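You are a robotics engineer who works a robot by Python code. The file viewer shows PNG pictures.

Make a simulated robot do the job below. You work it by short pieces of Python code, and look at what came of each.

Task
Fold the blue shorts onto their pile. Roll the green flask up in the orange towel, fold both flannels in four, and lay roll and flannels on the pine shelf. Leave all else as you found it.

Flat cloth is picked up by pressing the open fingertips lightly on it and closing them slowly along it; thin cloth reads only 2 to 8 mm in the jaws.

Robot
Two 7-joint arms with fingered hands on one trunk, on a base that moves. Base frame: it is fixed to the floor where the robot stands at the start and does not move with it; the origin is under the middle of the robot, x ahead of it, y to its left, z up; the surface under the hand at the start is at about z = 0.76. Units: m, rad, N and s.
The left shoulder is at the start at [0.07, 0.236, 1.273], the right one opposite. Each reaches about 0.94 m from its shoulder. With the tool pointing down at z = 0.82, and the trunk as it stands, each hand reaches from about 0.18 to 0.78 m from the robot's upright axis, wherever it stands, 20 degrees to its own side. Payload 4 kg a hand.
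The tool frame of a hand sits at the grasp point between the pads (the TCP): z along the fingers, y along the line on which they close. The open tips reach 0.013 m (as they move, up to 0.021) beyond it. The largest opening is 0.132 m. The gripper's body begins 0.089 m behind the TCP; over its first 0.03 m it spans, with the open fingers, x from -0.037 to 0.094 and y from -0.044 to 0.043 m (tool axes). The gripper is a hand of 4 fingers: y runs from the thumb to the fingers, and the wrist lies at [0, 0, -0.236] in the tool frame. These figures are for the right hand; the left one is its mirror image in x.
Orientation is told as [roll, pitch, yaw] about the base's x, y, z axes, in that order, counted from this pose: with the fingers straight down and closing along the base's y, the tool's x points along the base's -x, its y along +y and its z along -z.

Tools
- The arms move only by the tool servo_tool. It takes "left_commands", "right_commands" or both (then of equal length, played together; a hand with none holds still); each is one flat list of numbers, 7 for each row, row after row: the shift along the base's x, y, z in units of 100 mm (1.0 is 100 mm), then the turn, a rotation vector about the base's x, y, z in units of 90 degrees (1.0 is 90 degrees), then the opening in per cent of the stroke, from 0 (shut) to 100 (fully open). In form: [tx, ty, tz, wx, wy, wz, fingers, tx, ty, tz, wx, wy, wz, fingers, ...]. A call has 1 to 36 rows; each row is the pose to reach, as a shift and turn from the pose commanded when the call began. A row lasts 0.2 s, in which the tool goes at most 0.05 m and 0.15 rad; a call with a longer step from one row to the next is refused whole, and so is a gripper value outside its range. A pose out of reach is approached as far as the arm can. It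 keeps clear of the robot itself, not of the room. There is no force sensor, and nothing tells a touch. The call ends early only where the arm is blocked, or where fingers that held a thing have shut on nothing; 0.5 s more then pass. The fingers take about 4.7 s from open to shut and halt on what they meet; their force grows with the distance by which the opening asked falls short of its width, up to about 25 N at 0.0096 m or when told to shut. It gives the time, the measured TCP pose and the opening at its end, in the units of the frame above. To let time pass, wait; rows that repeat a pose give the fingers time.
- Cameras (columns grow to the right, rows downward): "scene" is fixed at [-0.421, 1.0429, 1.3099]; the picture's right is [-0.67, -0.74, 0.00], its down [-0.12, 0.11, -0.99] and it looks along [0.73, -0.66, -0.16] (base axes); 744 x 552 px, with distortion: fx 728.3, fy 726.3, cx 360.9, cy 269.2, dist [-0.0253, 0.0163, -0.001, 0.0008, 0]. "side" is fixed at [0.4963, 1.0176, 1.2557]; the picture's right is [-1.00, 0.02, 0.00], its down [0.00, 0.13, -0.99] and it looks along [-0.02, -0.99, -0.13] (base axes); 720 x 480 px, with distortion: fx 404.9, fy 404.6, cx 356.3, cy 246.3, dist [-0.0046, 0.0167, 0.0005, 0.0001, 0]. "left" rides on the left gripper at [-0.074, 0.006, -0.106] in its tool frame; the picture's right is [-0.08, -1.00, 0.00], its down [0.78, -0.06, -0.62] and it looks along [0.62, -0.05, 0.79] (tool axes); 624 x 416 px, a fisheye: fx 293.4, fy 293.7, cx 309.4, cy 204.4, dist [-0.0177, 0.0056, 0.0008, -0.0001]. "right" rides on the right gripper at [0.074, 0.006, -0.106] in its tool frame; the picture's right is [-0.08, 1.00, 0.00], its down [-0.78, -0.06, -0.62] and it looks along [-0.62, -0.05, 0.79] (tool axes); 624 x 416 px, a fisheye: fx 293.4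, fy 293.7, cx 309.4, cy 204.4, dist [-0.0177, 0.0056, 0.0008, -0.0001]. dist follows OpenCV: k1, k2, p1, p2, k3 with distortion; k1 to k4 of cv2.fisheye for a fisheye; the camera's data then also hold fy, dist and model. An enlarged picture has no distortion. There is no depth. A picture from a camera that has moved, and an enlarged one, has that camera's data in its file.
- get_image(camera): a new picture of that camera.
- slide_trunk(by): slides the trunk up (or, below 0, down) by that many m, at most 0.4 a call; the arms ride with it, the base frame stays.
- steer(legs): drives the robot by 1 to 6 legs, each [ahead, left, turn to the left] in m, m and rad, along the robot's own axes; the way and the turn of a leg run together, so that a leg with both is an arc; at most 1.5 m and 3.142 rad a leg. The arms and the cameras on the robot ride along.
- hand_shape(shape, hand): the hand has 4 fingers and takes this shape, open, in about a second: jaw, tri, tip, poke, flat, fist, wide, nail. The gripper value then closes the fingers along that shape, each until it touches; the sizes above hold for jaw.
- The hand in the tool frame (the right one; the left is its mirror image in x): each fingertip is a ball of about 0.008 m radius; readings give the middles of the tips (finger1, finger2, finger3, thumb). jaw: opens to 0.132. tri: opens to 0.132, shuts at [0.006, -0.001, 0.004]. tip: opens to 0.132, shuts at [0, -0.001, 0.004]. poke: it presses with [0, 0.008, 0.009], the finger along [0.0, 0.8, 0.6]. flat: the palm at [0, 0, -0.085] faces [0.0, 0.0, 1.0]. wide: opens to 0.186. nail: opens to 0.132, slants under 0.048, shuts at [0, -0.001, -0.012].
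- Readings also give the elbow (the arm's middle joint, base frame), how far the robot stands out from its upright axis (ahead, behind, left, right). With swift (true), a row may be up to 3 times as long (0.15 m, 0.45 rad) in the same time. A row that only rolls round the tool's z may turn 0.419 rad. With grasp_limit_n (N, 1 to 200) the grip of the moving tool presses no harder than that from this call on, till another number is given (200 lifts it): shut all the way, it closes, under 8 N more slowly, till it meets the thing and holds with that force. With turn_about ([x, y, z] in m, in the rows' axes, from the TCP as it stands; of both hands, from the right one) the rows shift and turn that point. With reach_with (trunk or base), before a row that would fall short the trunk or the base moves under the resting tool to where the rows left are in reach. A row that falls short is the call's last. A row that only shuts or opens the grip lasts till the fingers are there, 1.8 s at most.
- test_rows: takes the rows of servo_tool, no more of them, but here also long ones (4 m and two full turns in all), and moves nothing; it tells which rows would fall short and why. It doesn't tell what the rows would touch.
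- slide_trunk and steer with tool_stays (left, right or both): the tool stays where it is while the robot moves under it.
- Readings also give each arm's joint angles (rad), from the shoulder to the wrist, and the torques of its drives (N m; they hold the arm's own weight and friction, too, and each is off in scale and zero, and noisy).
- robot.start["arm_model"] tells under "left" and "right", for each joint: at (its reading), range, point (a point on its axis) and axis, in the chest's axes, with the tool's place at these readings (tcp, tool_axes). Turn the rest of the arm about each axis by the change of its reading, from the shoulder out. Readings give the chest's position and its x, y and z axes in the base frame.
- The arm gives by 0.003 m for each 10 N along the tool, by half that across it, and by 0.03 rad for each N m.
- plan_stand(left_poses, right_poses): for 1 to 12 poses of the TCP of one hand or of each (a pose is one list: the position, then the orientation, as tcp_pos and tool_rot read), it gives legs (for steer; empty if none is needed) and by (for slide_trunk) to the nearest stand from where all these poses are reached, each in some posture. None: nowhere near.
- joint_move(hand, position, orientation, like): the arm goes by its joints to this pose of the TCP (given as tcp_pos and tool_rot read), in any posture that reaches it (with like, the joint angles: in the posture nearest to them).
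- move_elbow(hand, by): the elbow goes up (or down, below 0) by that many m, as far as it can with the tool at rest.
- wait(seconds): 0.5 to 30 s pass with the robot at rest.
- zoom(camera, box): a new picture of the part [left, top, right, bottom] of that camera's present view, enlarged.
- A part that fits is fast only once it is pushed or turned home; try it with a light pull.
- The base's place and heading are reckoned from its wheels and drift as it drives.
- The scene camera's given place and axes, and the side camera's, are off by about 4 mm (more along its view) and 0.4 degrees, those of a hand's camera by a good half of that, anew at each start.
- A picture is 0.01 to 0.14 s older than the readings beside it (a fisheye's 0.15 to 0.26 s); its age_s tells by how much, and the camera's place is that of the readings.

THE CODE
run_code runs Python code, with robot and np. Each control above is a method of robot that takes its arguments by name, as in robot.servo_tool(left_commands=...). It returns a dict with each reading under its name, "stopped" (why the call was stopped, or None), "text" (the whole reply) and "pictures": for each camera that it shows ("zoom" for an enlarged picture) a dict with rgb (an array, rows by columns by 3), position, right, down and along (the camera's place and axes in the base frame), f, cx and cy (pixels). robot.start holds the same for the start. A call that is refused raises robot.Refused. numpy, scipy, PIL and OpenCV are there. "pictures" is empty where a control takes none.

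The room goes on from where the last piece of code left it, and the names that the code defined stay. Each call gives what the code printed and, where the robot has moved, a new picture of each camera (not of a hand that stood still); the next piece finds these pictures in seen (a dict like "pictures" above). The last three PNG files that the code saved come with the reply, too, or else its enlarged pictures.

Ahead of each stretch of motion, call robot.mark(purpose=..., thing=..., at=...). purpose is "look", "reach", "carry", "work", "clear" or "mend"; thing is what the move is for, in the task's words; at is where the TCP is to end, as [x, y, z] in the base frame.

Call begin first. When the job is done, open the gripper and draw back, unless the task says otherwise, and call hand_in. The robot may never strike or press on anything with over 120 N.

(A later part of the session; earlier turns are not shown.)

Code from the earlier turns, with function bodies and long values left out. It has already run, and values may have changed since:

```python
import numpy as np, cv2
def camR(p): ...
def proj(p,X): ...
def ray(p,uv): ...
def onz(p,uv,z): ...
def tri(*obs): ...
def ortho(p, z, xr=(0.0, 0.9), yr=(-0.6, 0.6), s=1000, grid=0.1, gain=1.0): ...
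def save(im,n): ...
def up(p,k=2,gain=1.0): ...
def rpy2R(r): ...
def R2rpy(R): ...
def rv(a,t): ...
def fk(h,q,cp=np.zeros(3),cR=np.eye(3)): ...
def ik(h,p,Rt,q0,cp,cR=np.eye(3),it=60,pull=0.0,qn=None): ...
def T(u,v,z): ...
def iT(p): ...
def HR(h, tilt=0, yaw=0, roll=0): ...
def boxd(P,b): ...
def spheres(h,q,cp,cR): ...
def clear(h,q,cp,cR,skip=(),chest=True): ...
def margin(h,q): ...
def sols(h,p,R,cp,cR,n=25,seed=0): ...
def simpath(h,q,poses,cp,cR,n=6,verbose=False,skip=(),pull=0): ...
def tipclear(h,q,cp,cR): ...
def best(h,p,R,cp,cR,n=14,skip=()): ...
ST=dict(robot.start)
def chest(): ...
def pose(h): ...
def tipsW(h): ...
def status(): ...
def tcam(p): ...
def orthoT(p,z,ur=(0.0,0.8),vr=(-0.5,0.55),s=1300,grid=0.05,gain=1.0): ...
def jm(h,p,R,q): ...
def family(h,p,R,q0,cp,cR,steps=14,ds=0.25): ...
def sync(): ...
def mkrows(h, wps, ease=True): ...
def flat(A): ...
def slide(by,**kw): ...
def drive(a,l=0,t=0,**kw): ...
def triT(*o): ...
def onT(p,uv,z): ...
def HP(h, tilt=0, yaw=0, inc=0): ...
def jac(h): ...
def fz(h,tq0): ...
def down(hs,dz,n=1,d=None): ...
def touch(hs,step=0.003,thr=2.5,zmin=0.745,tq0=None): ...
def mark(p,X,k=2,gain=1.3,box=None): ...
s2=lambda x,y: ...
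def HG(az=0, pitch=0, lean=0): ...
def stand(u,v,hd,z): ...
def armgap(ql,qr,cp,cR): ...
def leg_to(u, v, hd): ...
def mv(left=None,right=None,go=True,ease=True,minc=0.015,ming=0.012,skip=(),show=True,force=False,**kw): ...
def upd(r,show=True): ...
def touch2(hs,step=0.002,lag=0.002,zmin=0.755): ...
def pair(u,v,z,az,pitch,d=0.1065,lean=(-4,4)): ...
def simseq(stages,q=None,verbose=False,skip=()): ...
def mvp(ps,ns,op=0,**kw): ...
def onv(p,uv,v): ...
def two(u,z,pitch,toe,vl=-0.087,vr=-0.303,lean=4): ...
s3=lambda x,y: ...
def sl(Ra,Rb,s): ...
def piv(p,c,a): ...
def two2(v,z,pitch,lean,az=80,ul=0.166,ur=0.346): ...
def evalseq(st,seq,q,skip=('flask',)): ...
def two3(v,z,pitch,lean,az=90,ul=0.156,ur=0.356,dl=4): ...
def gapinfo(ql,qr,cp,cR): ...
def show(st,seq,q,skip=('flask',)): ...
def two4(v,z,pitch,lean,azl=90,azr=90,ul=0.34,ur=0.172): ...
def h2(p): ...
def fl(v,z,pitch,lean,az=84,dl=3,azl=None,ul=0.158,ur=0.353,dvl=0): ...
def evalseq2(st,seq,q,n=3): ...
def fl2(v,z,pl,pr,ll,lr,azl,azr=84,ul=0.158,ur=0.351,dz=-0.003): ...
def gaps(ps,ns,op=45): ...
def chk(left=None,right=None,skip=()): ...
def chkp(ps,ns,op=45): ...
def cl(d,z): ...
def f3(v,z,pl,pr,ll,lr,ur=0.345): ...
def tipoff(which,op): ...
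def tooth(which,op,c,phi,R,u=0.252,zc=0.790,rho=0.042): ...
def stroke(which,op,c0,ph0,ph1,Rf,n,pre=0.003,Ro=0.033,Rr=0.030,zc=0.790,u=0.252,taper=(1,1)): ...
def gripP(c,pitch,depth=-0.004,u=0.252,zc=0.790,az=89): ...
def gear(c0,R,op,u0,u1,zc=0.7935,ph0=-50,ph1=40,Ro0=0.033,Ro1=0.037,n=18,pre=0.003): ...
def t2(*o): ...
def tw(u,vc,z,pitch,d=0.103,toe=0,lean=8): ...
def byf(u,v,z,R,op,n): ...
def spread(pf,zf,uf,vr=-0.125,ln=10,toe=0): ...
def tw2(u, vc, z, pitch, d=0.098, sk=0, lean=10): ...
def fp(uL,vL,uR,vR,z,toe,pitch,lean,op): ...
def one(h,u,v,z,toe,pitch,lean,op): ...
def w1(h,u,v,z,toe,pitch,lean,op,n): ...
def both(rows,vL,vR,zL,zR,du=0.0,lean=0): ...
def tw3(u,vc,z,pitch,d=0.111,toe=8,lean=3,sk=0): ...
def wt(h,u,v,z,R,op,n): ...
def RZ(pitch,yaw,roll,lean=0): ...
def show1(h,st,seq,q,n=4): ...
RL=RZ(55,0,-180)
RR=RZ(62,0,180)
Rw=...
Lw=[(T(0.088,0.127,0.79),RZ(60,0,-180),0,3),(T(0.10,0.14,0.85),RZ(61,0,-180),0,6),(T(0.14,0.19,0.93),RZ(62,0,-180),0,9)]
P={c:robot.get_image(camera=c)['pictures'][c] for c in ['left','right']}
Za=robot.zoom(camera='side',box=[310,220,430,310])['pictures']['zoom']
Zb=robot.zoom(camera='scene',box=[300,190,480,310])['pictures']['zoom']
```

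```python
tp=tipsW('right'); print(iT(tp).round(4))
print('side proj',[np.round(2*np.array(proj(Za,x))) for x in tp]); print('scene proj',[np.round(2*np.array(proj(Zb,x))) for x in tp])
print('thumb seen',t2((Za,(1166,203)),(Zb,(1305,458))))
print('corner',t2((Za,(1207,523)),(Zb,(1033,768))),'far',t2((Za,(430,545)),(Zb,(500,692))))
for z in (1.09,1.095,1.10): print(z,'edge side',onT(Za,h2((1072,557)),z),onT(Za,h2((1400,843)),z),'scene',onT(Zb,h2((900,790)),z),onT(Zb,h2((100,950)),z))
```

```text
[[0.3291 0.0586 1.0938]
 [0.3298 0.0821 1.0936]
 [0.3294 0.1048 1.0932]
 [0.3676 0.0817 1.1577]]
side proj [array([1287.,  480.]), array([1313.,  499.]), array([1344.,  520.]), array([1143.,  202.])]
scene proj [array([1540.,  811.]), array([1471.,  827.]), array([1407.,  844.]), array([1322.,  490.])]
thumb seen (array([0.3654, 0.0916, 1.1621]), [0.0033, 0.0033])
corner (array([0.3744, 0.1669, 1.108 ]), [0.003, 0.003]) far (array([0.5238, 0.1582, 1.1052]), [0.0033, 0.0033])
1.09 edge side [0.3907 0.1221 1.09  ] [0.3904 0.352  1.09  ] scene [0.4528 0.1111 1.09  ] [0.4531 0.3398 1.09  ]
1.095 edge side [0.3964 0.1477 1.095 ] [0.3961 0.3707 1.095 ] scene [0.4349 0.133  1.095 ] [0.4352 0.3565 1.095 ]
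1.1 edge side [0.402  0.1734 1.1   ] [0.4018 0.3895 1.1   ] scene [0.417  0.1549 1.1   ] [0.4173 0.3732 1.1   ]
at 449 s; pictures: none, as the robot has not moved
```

```python
RR=RZ(55,0,180)
Rw=[byf(0.36,0.105,1.109,RR,44,5),byf(0.39,0.108,1.109,RR,44,4),byf(0.414,0.108,1.1095,RR,44,5),byf(0.375,0.10,1.115,RR,44,4),byf(0.335,0.03,1.14,RZ(55,5,178),44,6)]
Lw=[(T(0.21,0.27,1.07),RZ(62,0,-180),0,8),(T(0.27,0.32,1.19),RZ(63,0,-180),0,8),(T(0.37,0.325,1.205),RZ(64,0,-180),0,8)]
robot.mark(purpose='carry',thing='white flannel and teal flannel',at=list(map(float,T(0.425,0.325,1.125))))
print(chk(left=Lw,right=Rw))
r=mv(left=Lw,right=Rw)
P={c:robot.get_image(camera=c)['pictures'][c] for c in ['left','right']}
Za=robot.zoom(camera='side',box=[290,170,500,330])['pictures']['zoom']
Zb=robot.zoom(camera='scene',box=[240,160,480,330])['pictures']['zoom']
save(up(Za,2,1.1),'a_side'); save(up(Zb,2,1.3),'a_scene'); save(up(P['right'],2,1.4),'a_right')
```

```text
([], (0.076, 'shelf', 'palm'), 0.137)
left rows 24 maxstep 0.029 0.003 sim [ 0.67  1.28 -0.97  2.19 -0.2  -0.87 -1.58] (0.116, 'chest', 'wrist') 0.05 0.0
right rows 24 maxstep 0.019 0.018 sim [ 0.85  0.21 -0.95  1.86 -1.47 -1.5  -0.72] (0.076, 'shelf', 'palm') 0.0 0.0
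t 454.2 base [-0.2525, -0.0111, 0.082] chest(T) [-0.252  0.014  1.455]
left T [0.3701 0.3244 1.2051] open 0.0122 q [ 0.66  1.28 -0.97  2.2  -0.19 -0.88 -1.59] (0.142, 'rodL', 'cam') tq [17.05, 9.4, 6.24, 1.59, 1.41, -0.03, -0.05]
right T [0.3518 0.0295 1.1723] open 0.0575 q [ 0.81  0.26 -0.96  1.9  -1.2  -1.51 -0.97] (0.15, 'shelf', 'palm') tq [14.79, -2.17, 6.05, 3.33, 0.94, -0.6, -0.05]
at 455 s; pictures: scene, right, left, side, a_side.png, a_scene.png, a_right.png
```

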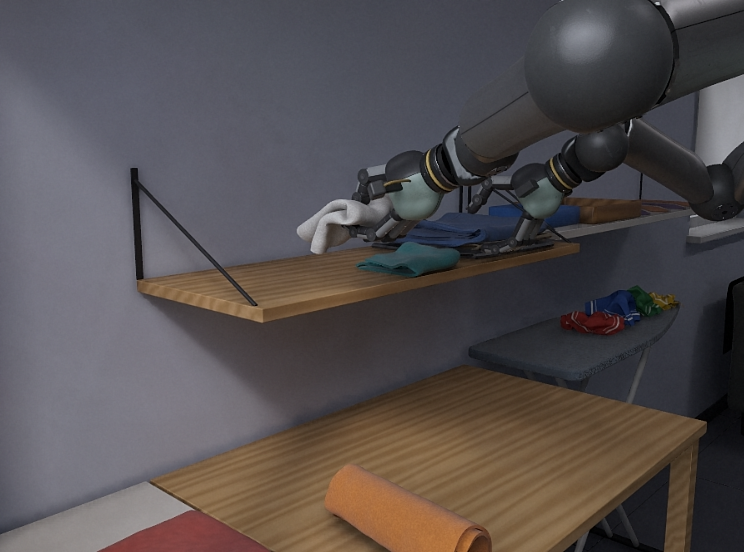

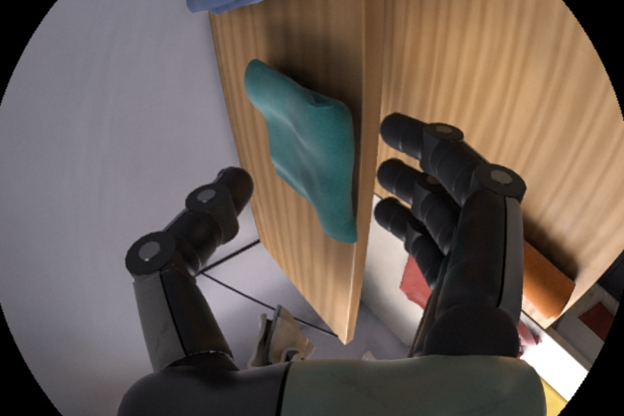

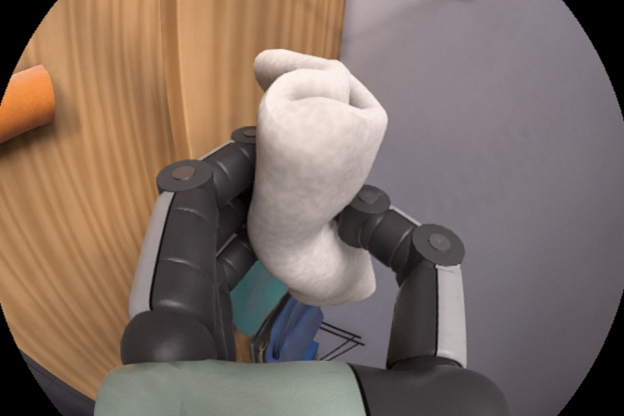

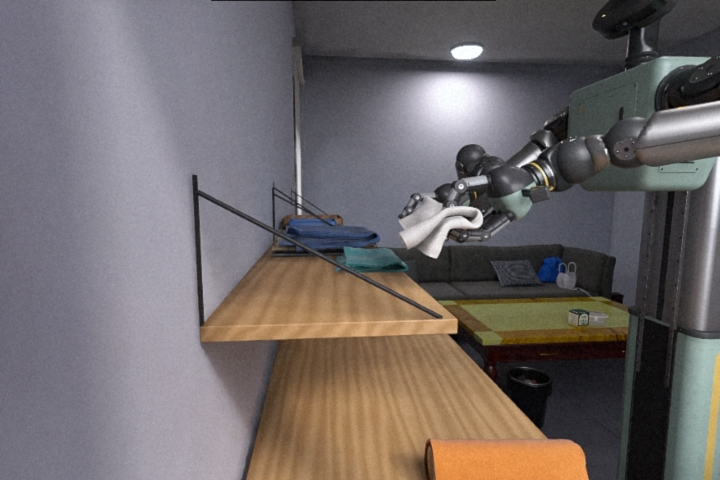

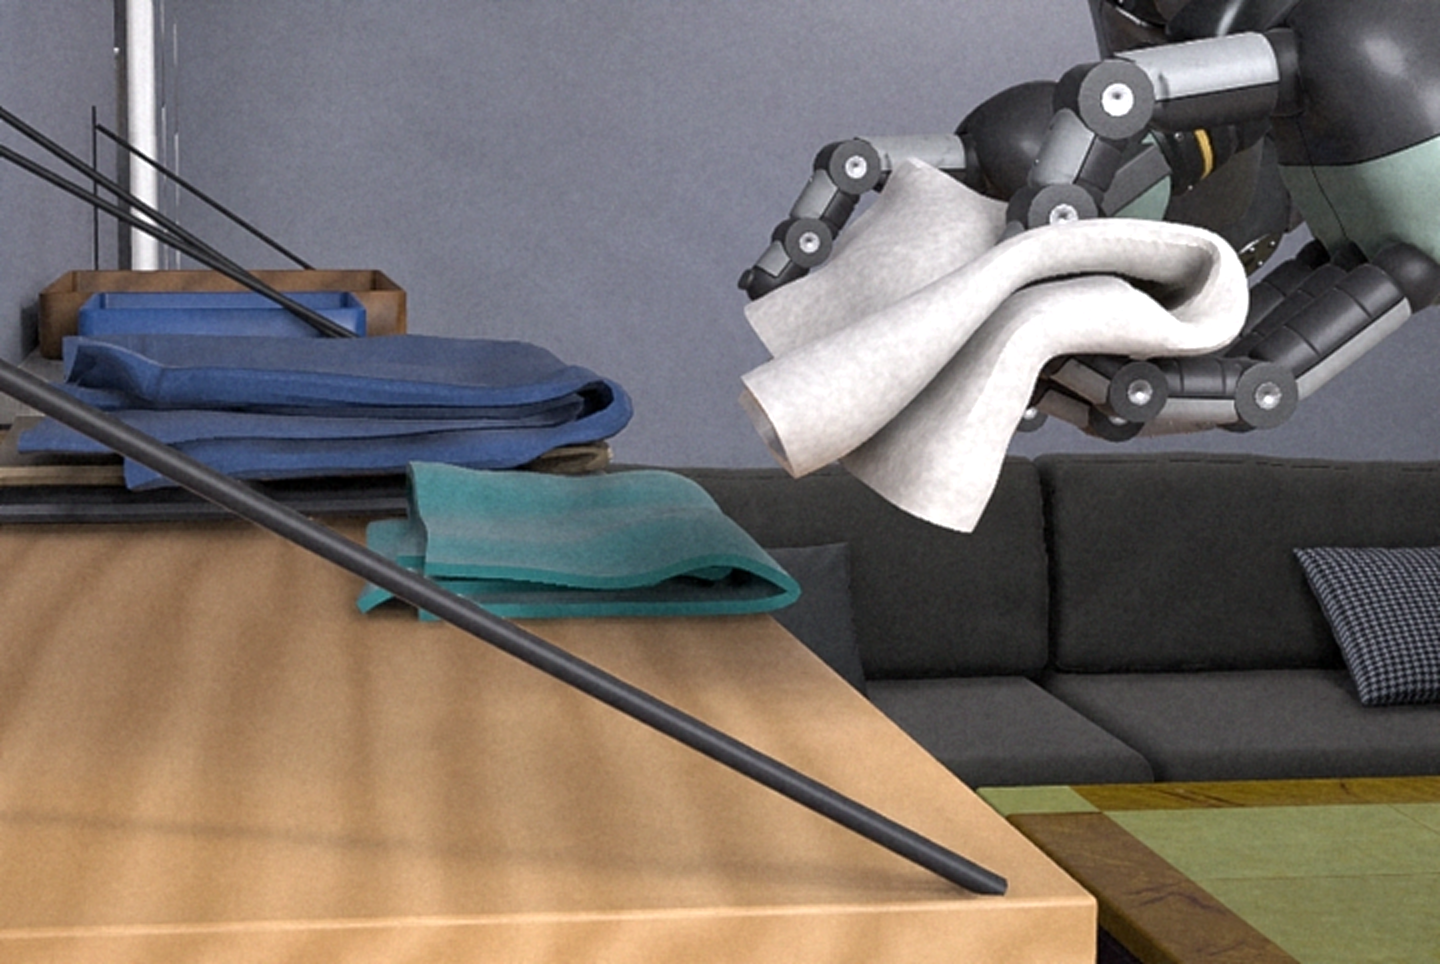

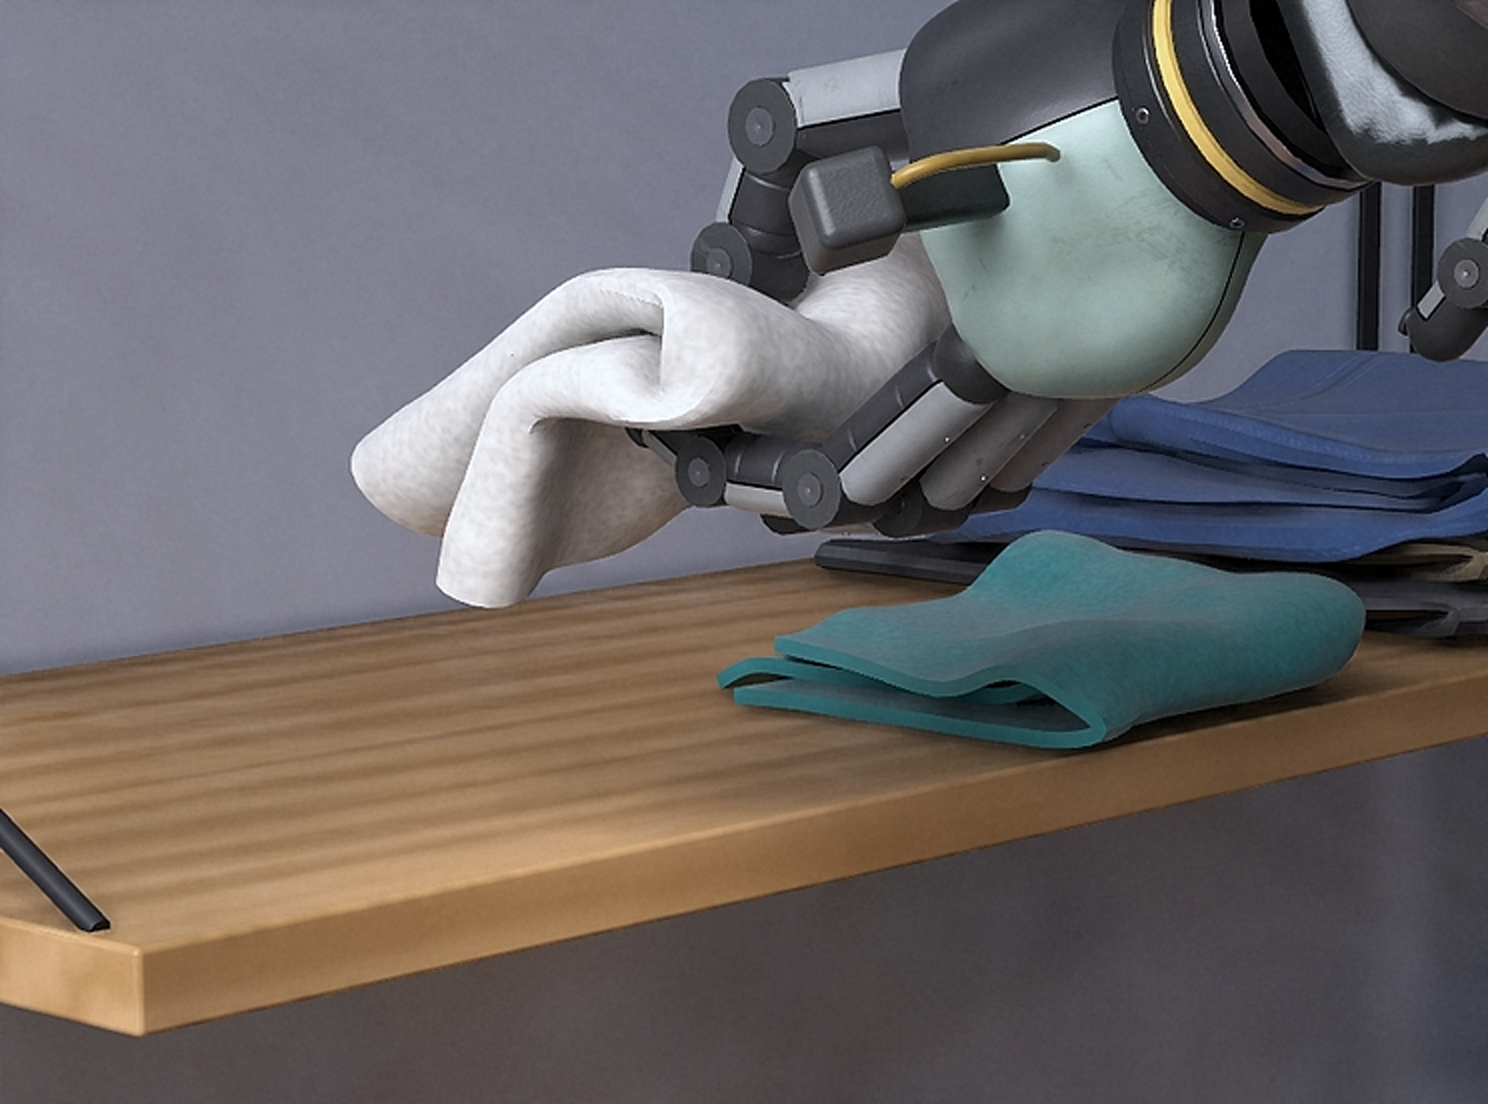

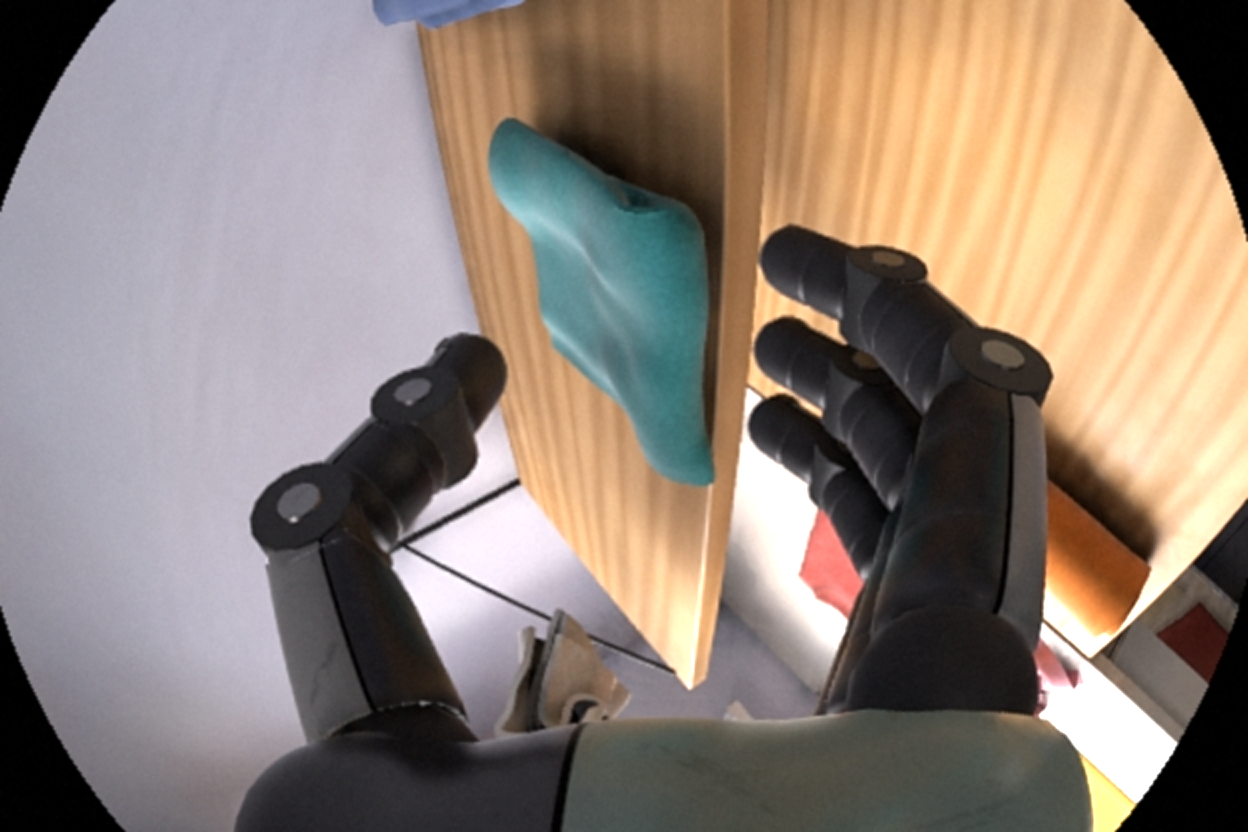

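```python
RR=RZ(48,3,180)
Rw=[byf(0.375,0.105,1.113,RR,44,7),byf(0.41,0.115,1.1105,RR,44,4),byf(0.438,0.115,1.1105,RR,44,5),byf(0.39,0.105,1.118,RR,44,4),byf(0.345,0.04,1.14,RZ(52,5,178),44,5)]
Lw=[(T(0.47,0.322,1.20),RZ(66,0,-180),0,5),(T(0.525,0.32,1.178),RZ(68,0,-180),0,4),(T(0.505,0.32,1.156),RZ(68,0,-180),0,4),(T(0.465,0.32,1.139),RZ(66,0,-180),0,5),(T(0.425,0.32,1.127),RZ(63,0,-180),0,6)]
robot.mark(purpose='carry',thing='white flannel',at=list(map(float,Lw[-1][0])))
r=mv(left=Lw,right=Rw)
P={c:robot.get_image(camera=c)['pictures'][c] for c in ['left','right']}
Za=robot.zoom(camera='side',box=[300,215,480,335])['pictures']['zoom']
Zb=robot.zoom(camera='scene',box=[240,180,480,330])['pictures']['zoom']
save(up(Za,2,1.1),'a_side'); save(up(Zb,2,1.3),'a_scene'); save(up(P['left'],2,1.1),'a_left')
tp=tipsW('left'); print(iT(tp).round(4)); print('side proj',[np.round(2*np.array(proj(Za,x))) for x in tp]); print('scene proj',[np.round(2*np.array(proj(Zb,x))) for x in tp])
```

```text
left rows 25 maxstep 0.026 0.012 sim [ 0.65  1.08 -1.06  1.9  -0.   -0.77 -1.8 ] (0.045, 'rodL', 'cam') 0.35 0.0
right rows 25 maxstep 0.023 0.027 sim [ 0.8   0.17 -0.87  1.81 -1.3  -1.5  -0.97] (0.072, 'shelf', 'palm') 0.16 0.0
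t 460.8 base [-0.2525, -0.0111, 0.082] chest(T) [-0.251  0.014  1.455]
left T [0.4248 0.3186 1.1269] open 0.0111 q [ 0.64  1.08 -1.05  1.91  0.   -0.78 -1.81] (0.064, 'shelf', 'palm') tq [20.99, 8.83, 6.47, 2.52, 1.32, 0.31, 0.02]
right T [0.3636 0.0396 1.1716] open 0.0575 q [ 0.76  0.18 -0.86  1.84 -1.17 -1.52 -1.11] (0.143, 'shelf', 'palm') tq [14.33, -3.89, 5.4, 3.97, 0.96, -0.64, -0.02]
[[0.4239 0.3414 1.1199]
 [0.423  0.3187 1.1104]
 [0.4242 0.2959 1.1165]
 [0.431  0.3194 1.1363]]
side proj [array([895., 518.]), array([873., 540.]), array([844., 490.]), array([838., 420.])]
scene proj [array([525., 713.]), array([595., 739.]), array([658., 702.]), array([569., 630.])]
at 461 s; pictures: scene, right, left, side, a_side.png, a_scene.png, a_left.png
```

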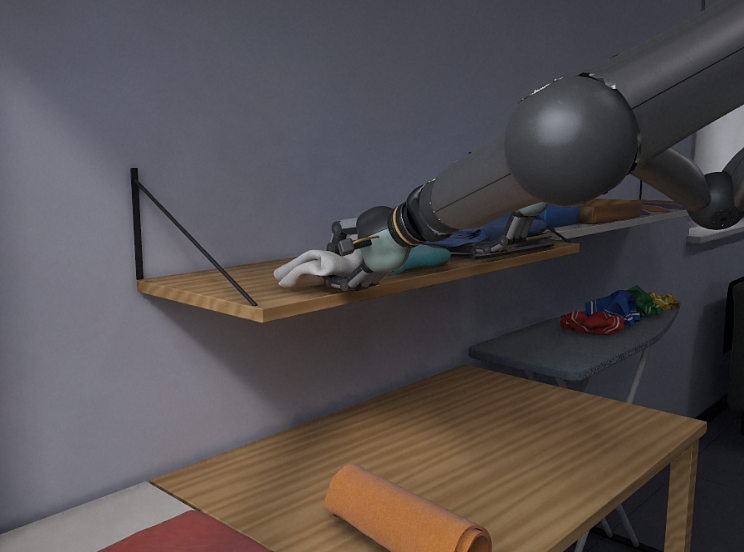

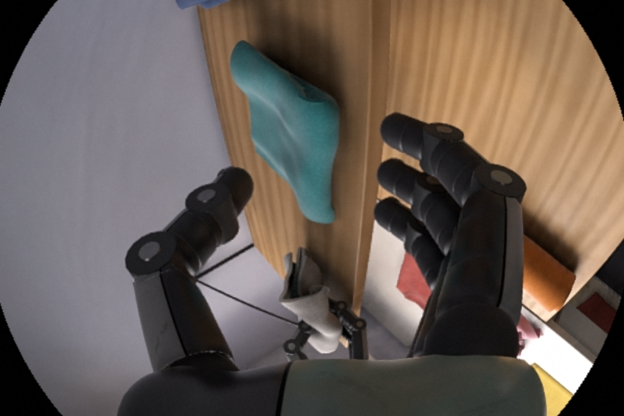

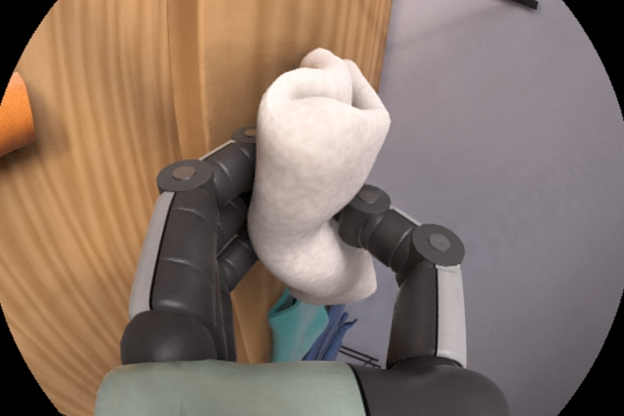

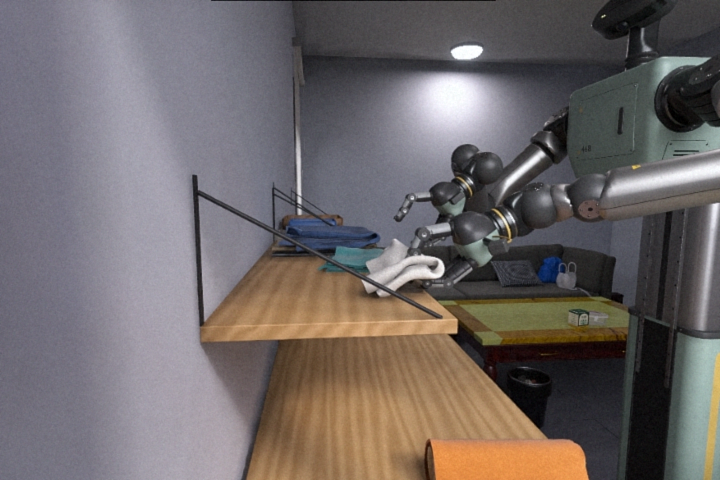

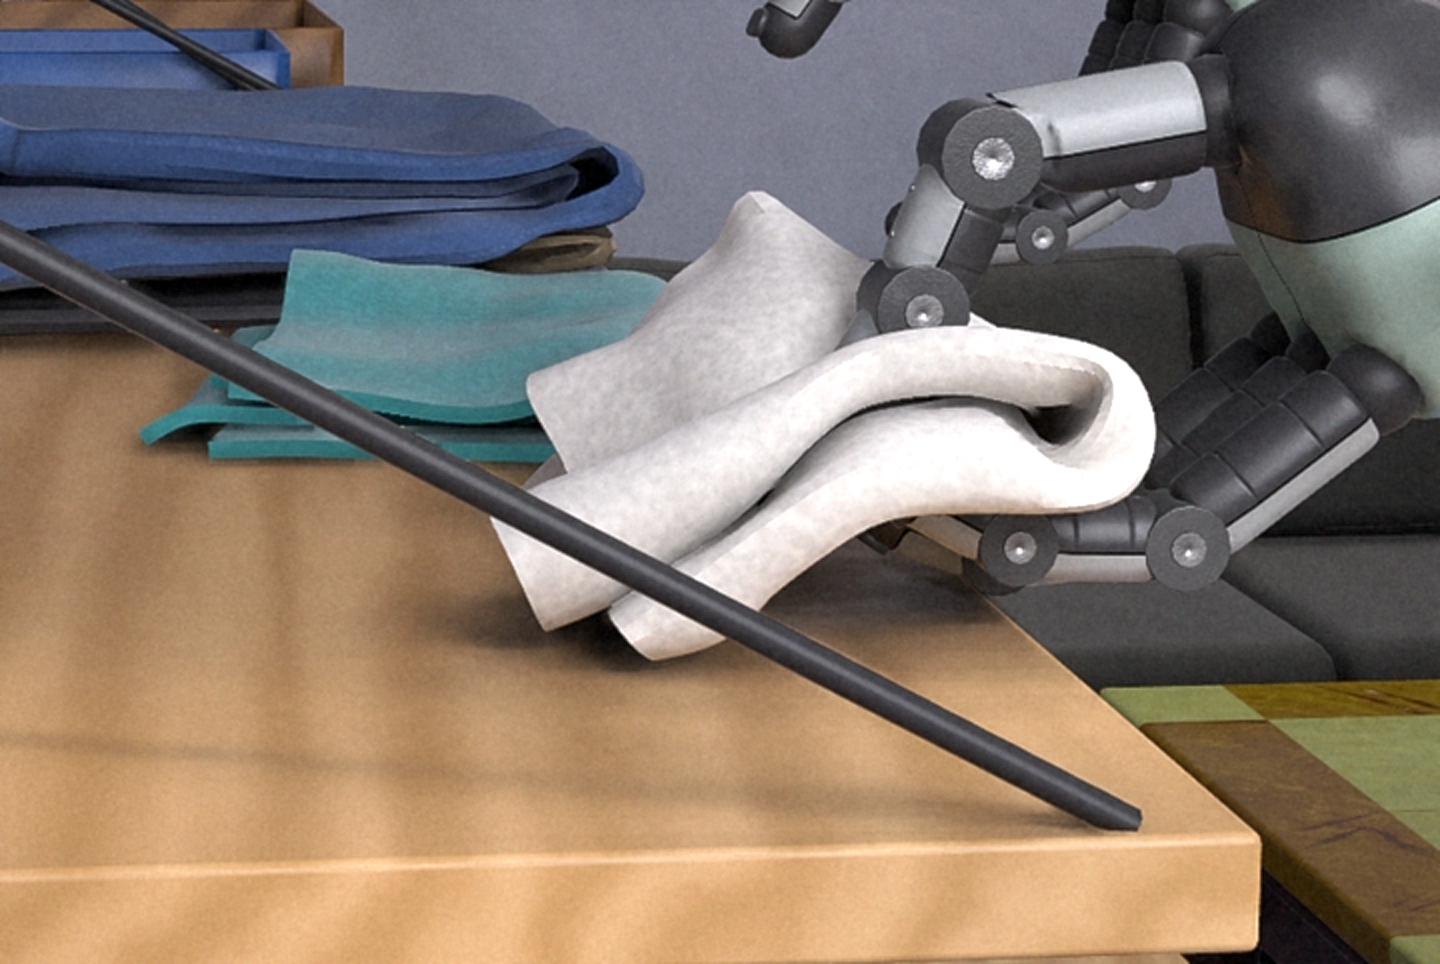

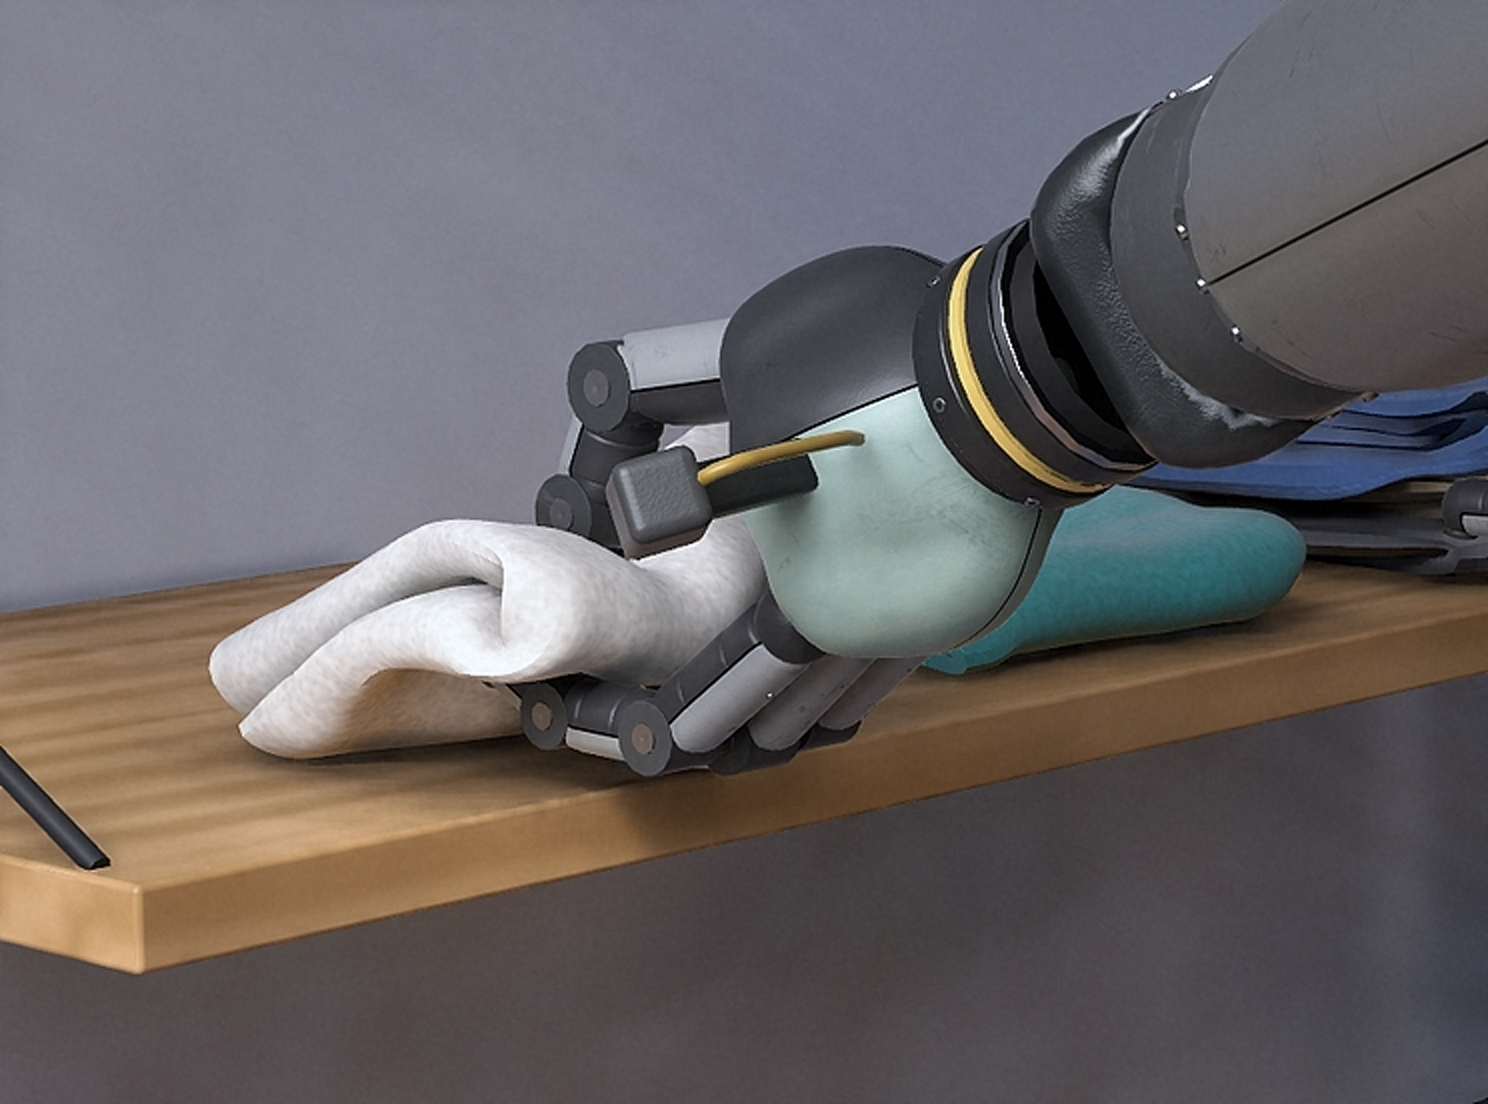

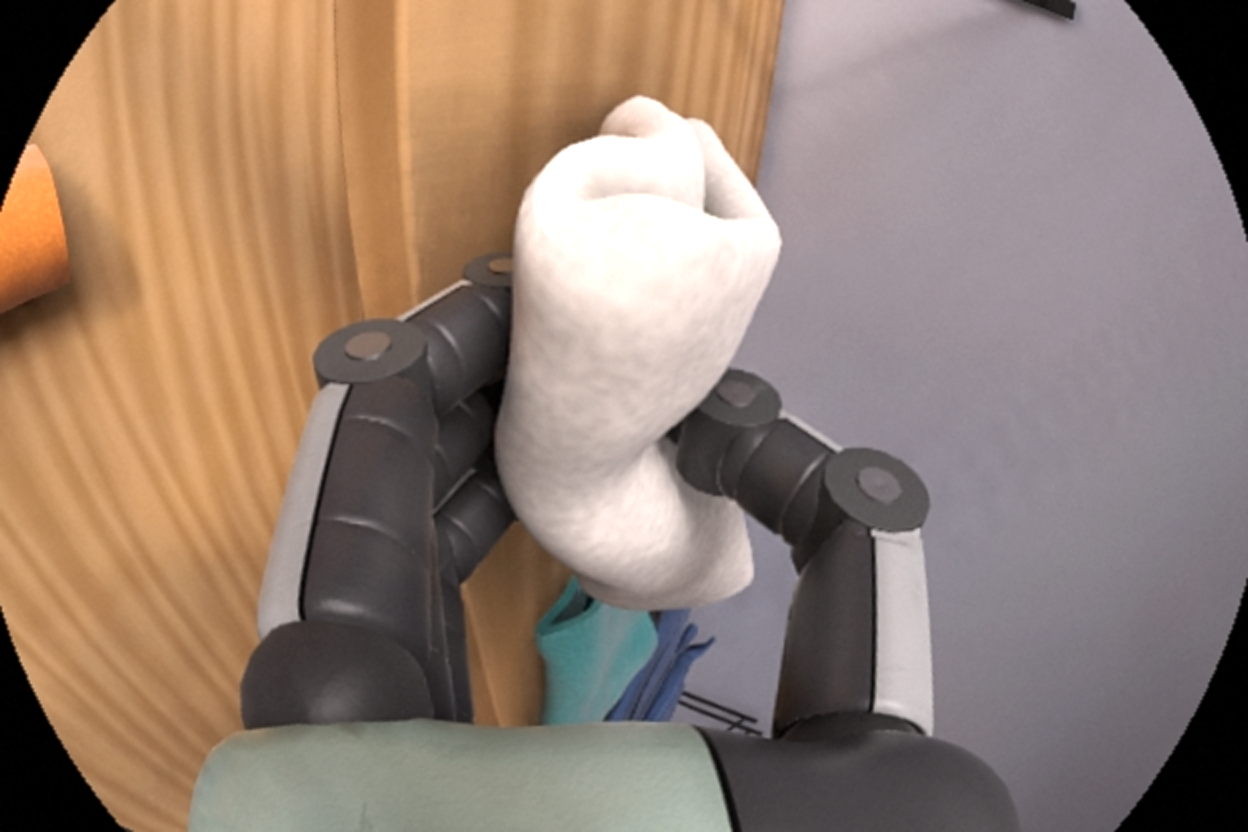

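```python
RL=RZ(63,0,-180)
Lw=[(T(0.409,0.32,1.126),RL,0,3),wt('left',0.412,0.32,1.131,RL,16,5),wt('left',0.414,0.32,1.125,RL,40,6),wt('left',0.419,0.32,1.122,RL,62,6)]
tq0=np.array(ST['left_joint torques'])
r=mv(left=Lw)
print('fz',fz('left',tq0),iT(tipsW('left')).round(4))
Za=robot.zoom(camera='side',box=[300,215,510,365])['pictures']['zoom']
Zb=robot.zoom(camera='scene',box=[240,200,480,370])['pictures']['zoom']
save(up(Za,2,1.1),'a_side'); save(up(Zb,2,1.3),'a_scene')
```

```text
left rows 20 maxstep 0.007 0.000 sim [ 0.54  1.08 -1.13  1.91  0.23 -0.74 -1.93] (0.064, 'shelf', 'palm') 0.55 0.0
t 465.5 base [-0.2525, -0.0111, 0.082] chest(T) [-0.251  0.014  1.455]
left T [0.3923 0.3183 1.0781] open 0.0807 q [ 0.53  1.08 -1.13  1.91  0.23 -0.74 -1.94] (0.068, 'shelf', 'palm') tq [19.33, 9.97, 5.88, 3.0, 1.16, 0.35, 0.02]
right T [0.3635 0.04   1.1719] open 0.0575 q [ 0.76  0.18 -0.86  1.84 -1.17 -1.52 -1.11] (0.144, 'shelf', 'palm') tq [14.37, -3.93, 5.5, 3.77, 0.93, -0.57, -0.02]
fz 0.7525661117823685 [[0.3747 0.3415 1.0325]
 [0.3744 0.3183 1.0323]
 [0.3745 0.2952 1.032 ]
 [0.4183 0.318  1.123 ]]
at 466 s; pictures: scene, left, side, a_side.png, a_scene.png
```

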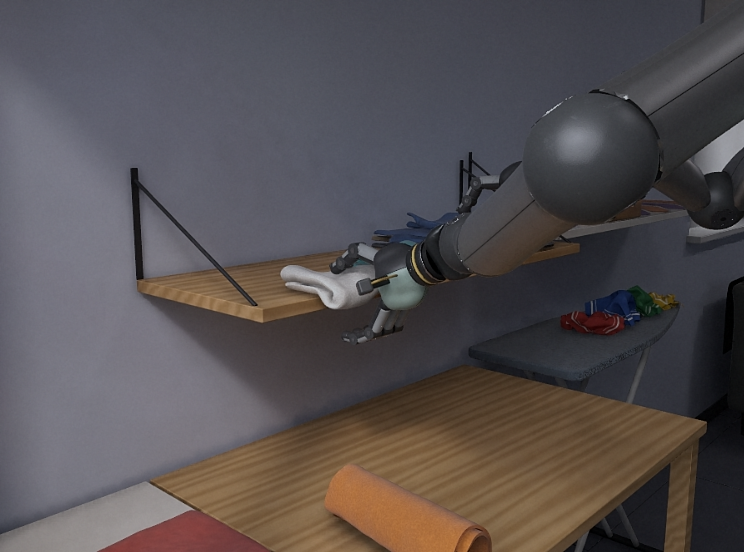

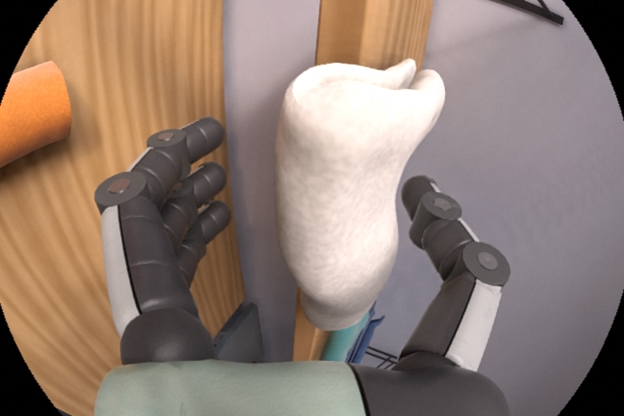

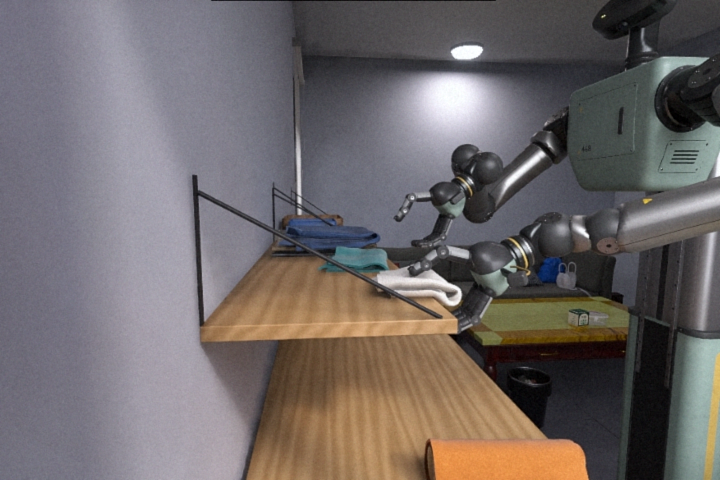

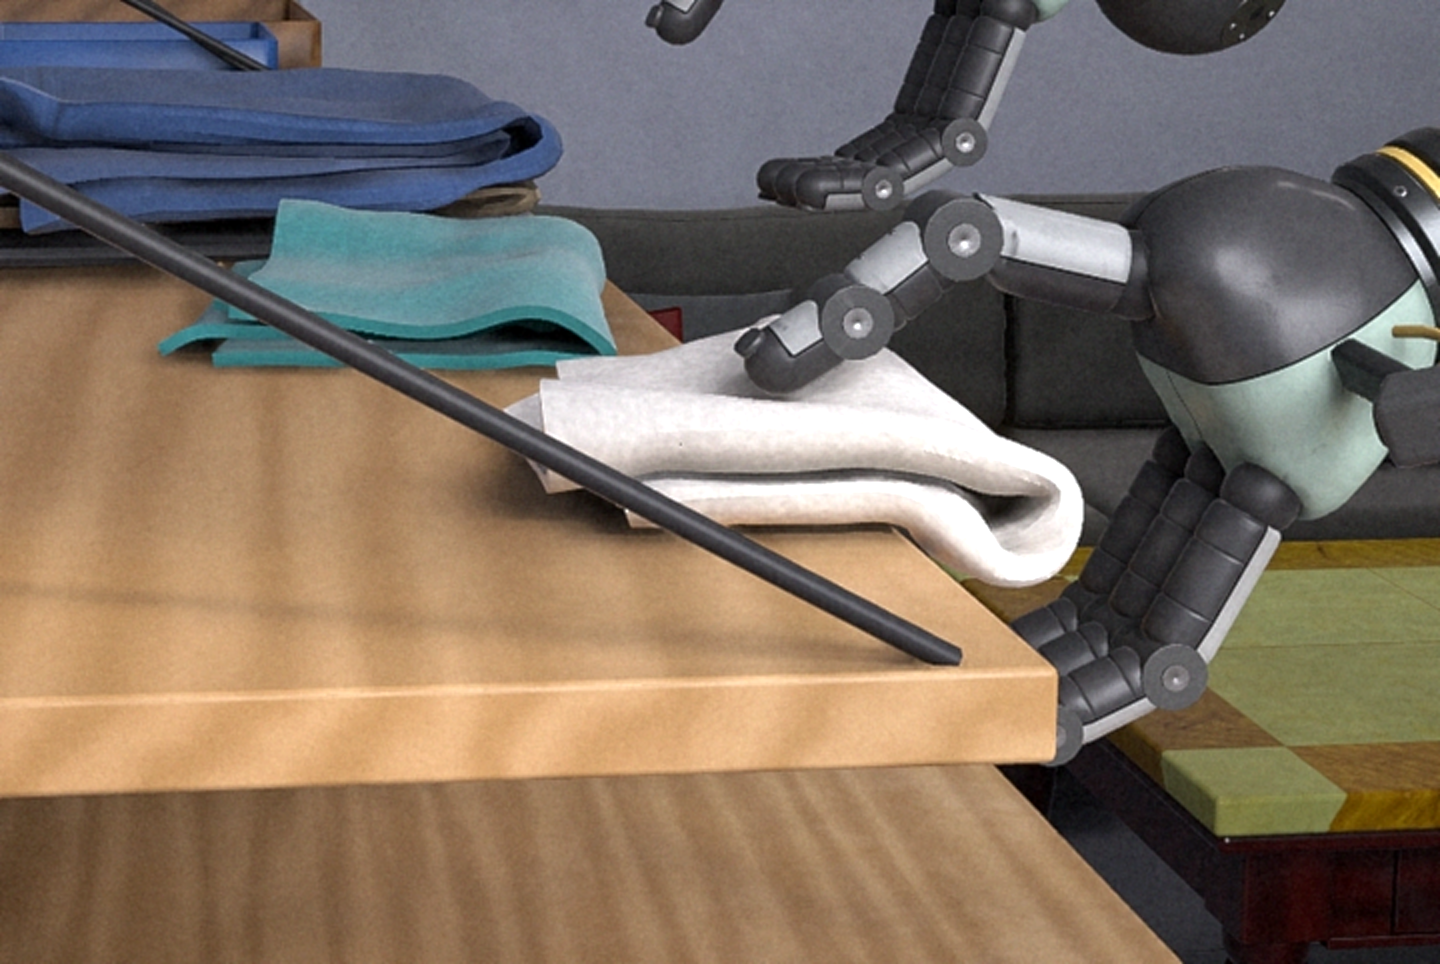

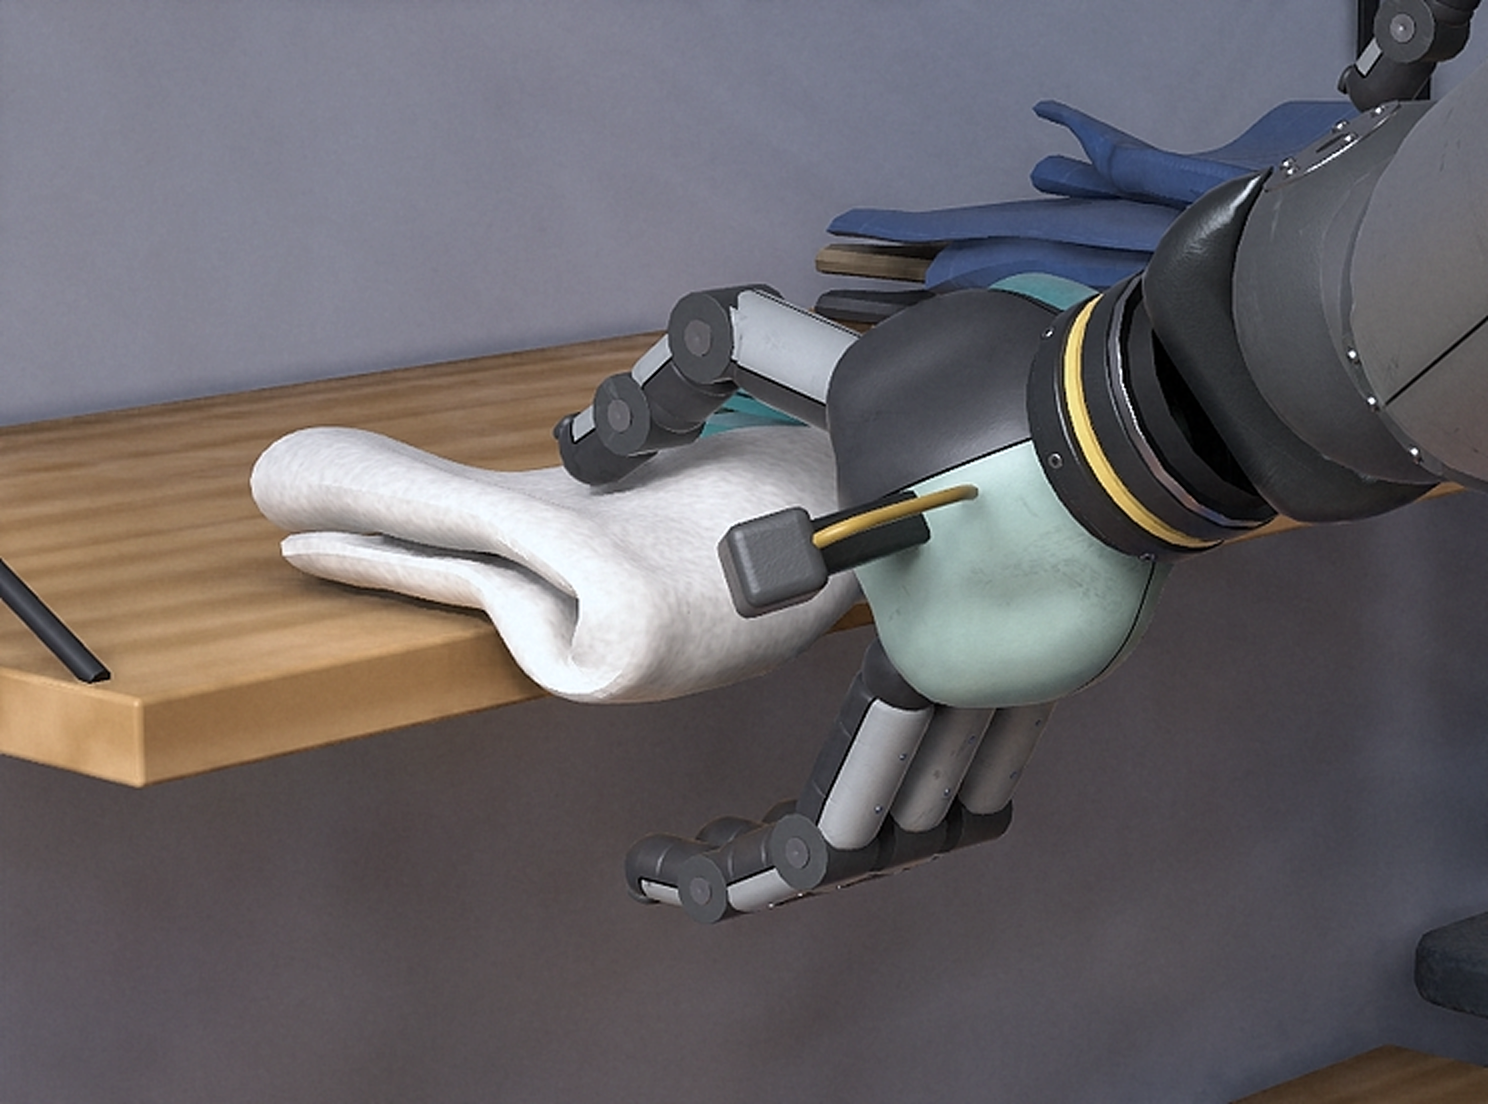

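```python
robot.mark(purpose='carry',thing='white flannel',at=list(map(float,T(0.455,0.32,1.075))))
mv(left=[wt('left',0.419,0.32,1.1172,RL,62,3)],show=False)
f=fz('left',tq0); print('fz',f,iT(tipsW('left')).round(4)[3])
zz=1.1172 if f>2.5 else 1.1152
r=mv(left=[wt('left',0.425,0.32,zz,RL,62,2),wt('left',0.455,0.32,zz,RL,62,5),wt('left',0.483,0.32,zz,RL,62,5)])
print('fz',fz('left',tq0),iT(tipsW('left')).round(4))
Za=robot.zoom(camera='side',box=[300,215,510,365])['pictures']['zoom']
Zb=robot.zoom(camera='scene',box=[220,200,460,370])['pictures']['zoom']
save(up(Za,2,1.1),'a_side'); save(up(Zb,2,1.3),'a_scene')
```

```text
left rows 3 maxstep 0.002 0.000 sim [ 0.53  1.07 -1.13  1.89  0.24 -0.73 -1.94] (0.065, 'shelf', 'palm') 0.61 0.0
fz 1.0237323445167166 [0.4184 0.3184 1.1182]
left rows 12 maxstep 0.007 0.000 sim [ 0.63  0.95 -1.1   1.69  0.09 -0.67 -1.9 ] (0.003, 'shelf', 'palm') 0.63 0.0
NOT RUN
fz 1.0237323445167166 [[0.3748 0.3419 1.0277]
 [0.3746 0.3187 1.0275]
 [0.3747 0.2956 1.0272]
 [0.4184 0.3184 1.1182]]
at 467 s; pictures: scene, left, side, a_side.png, a_scene.png
```

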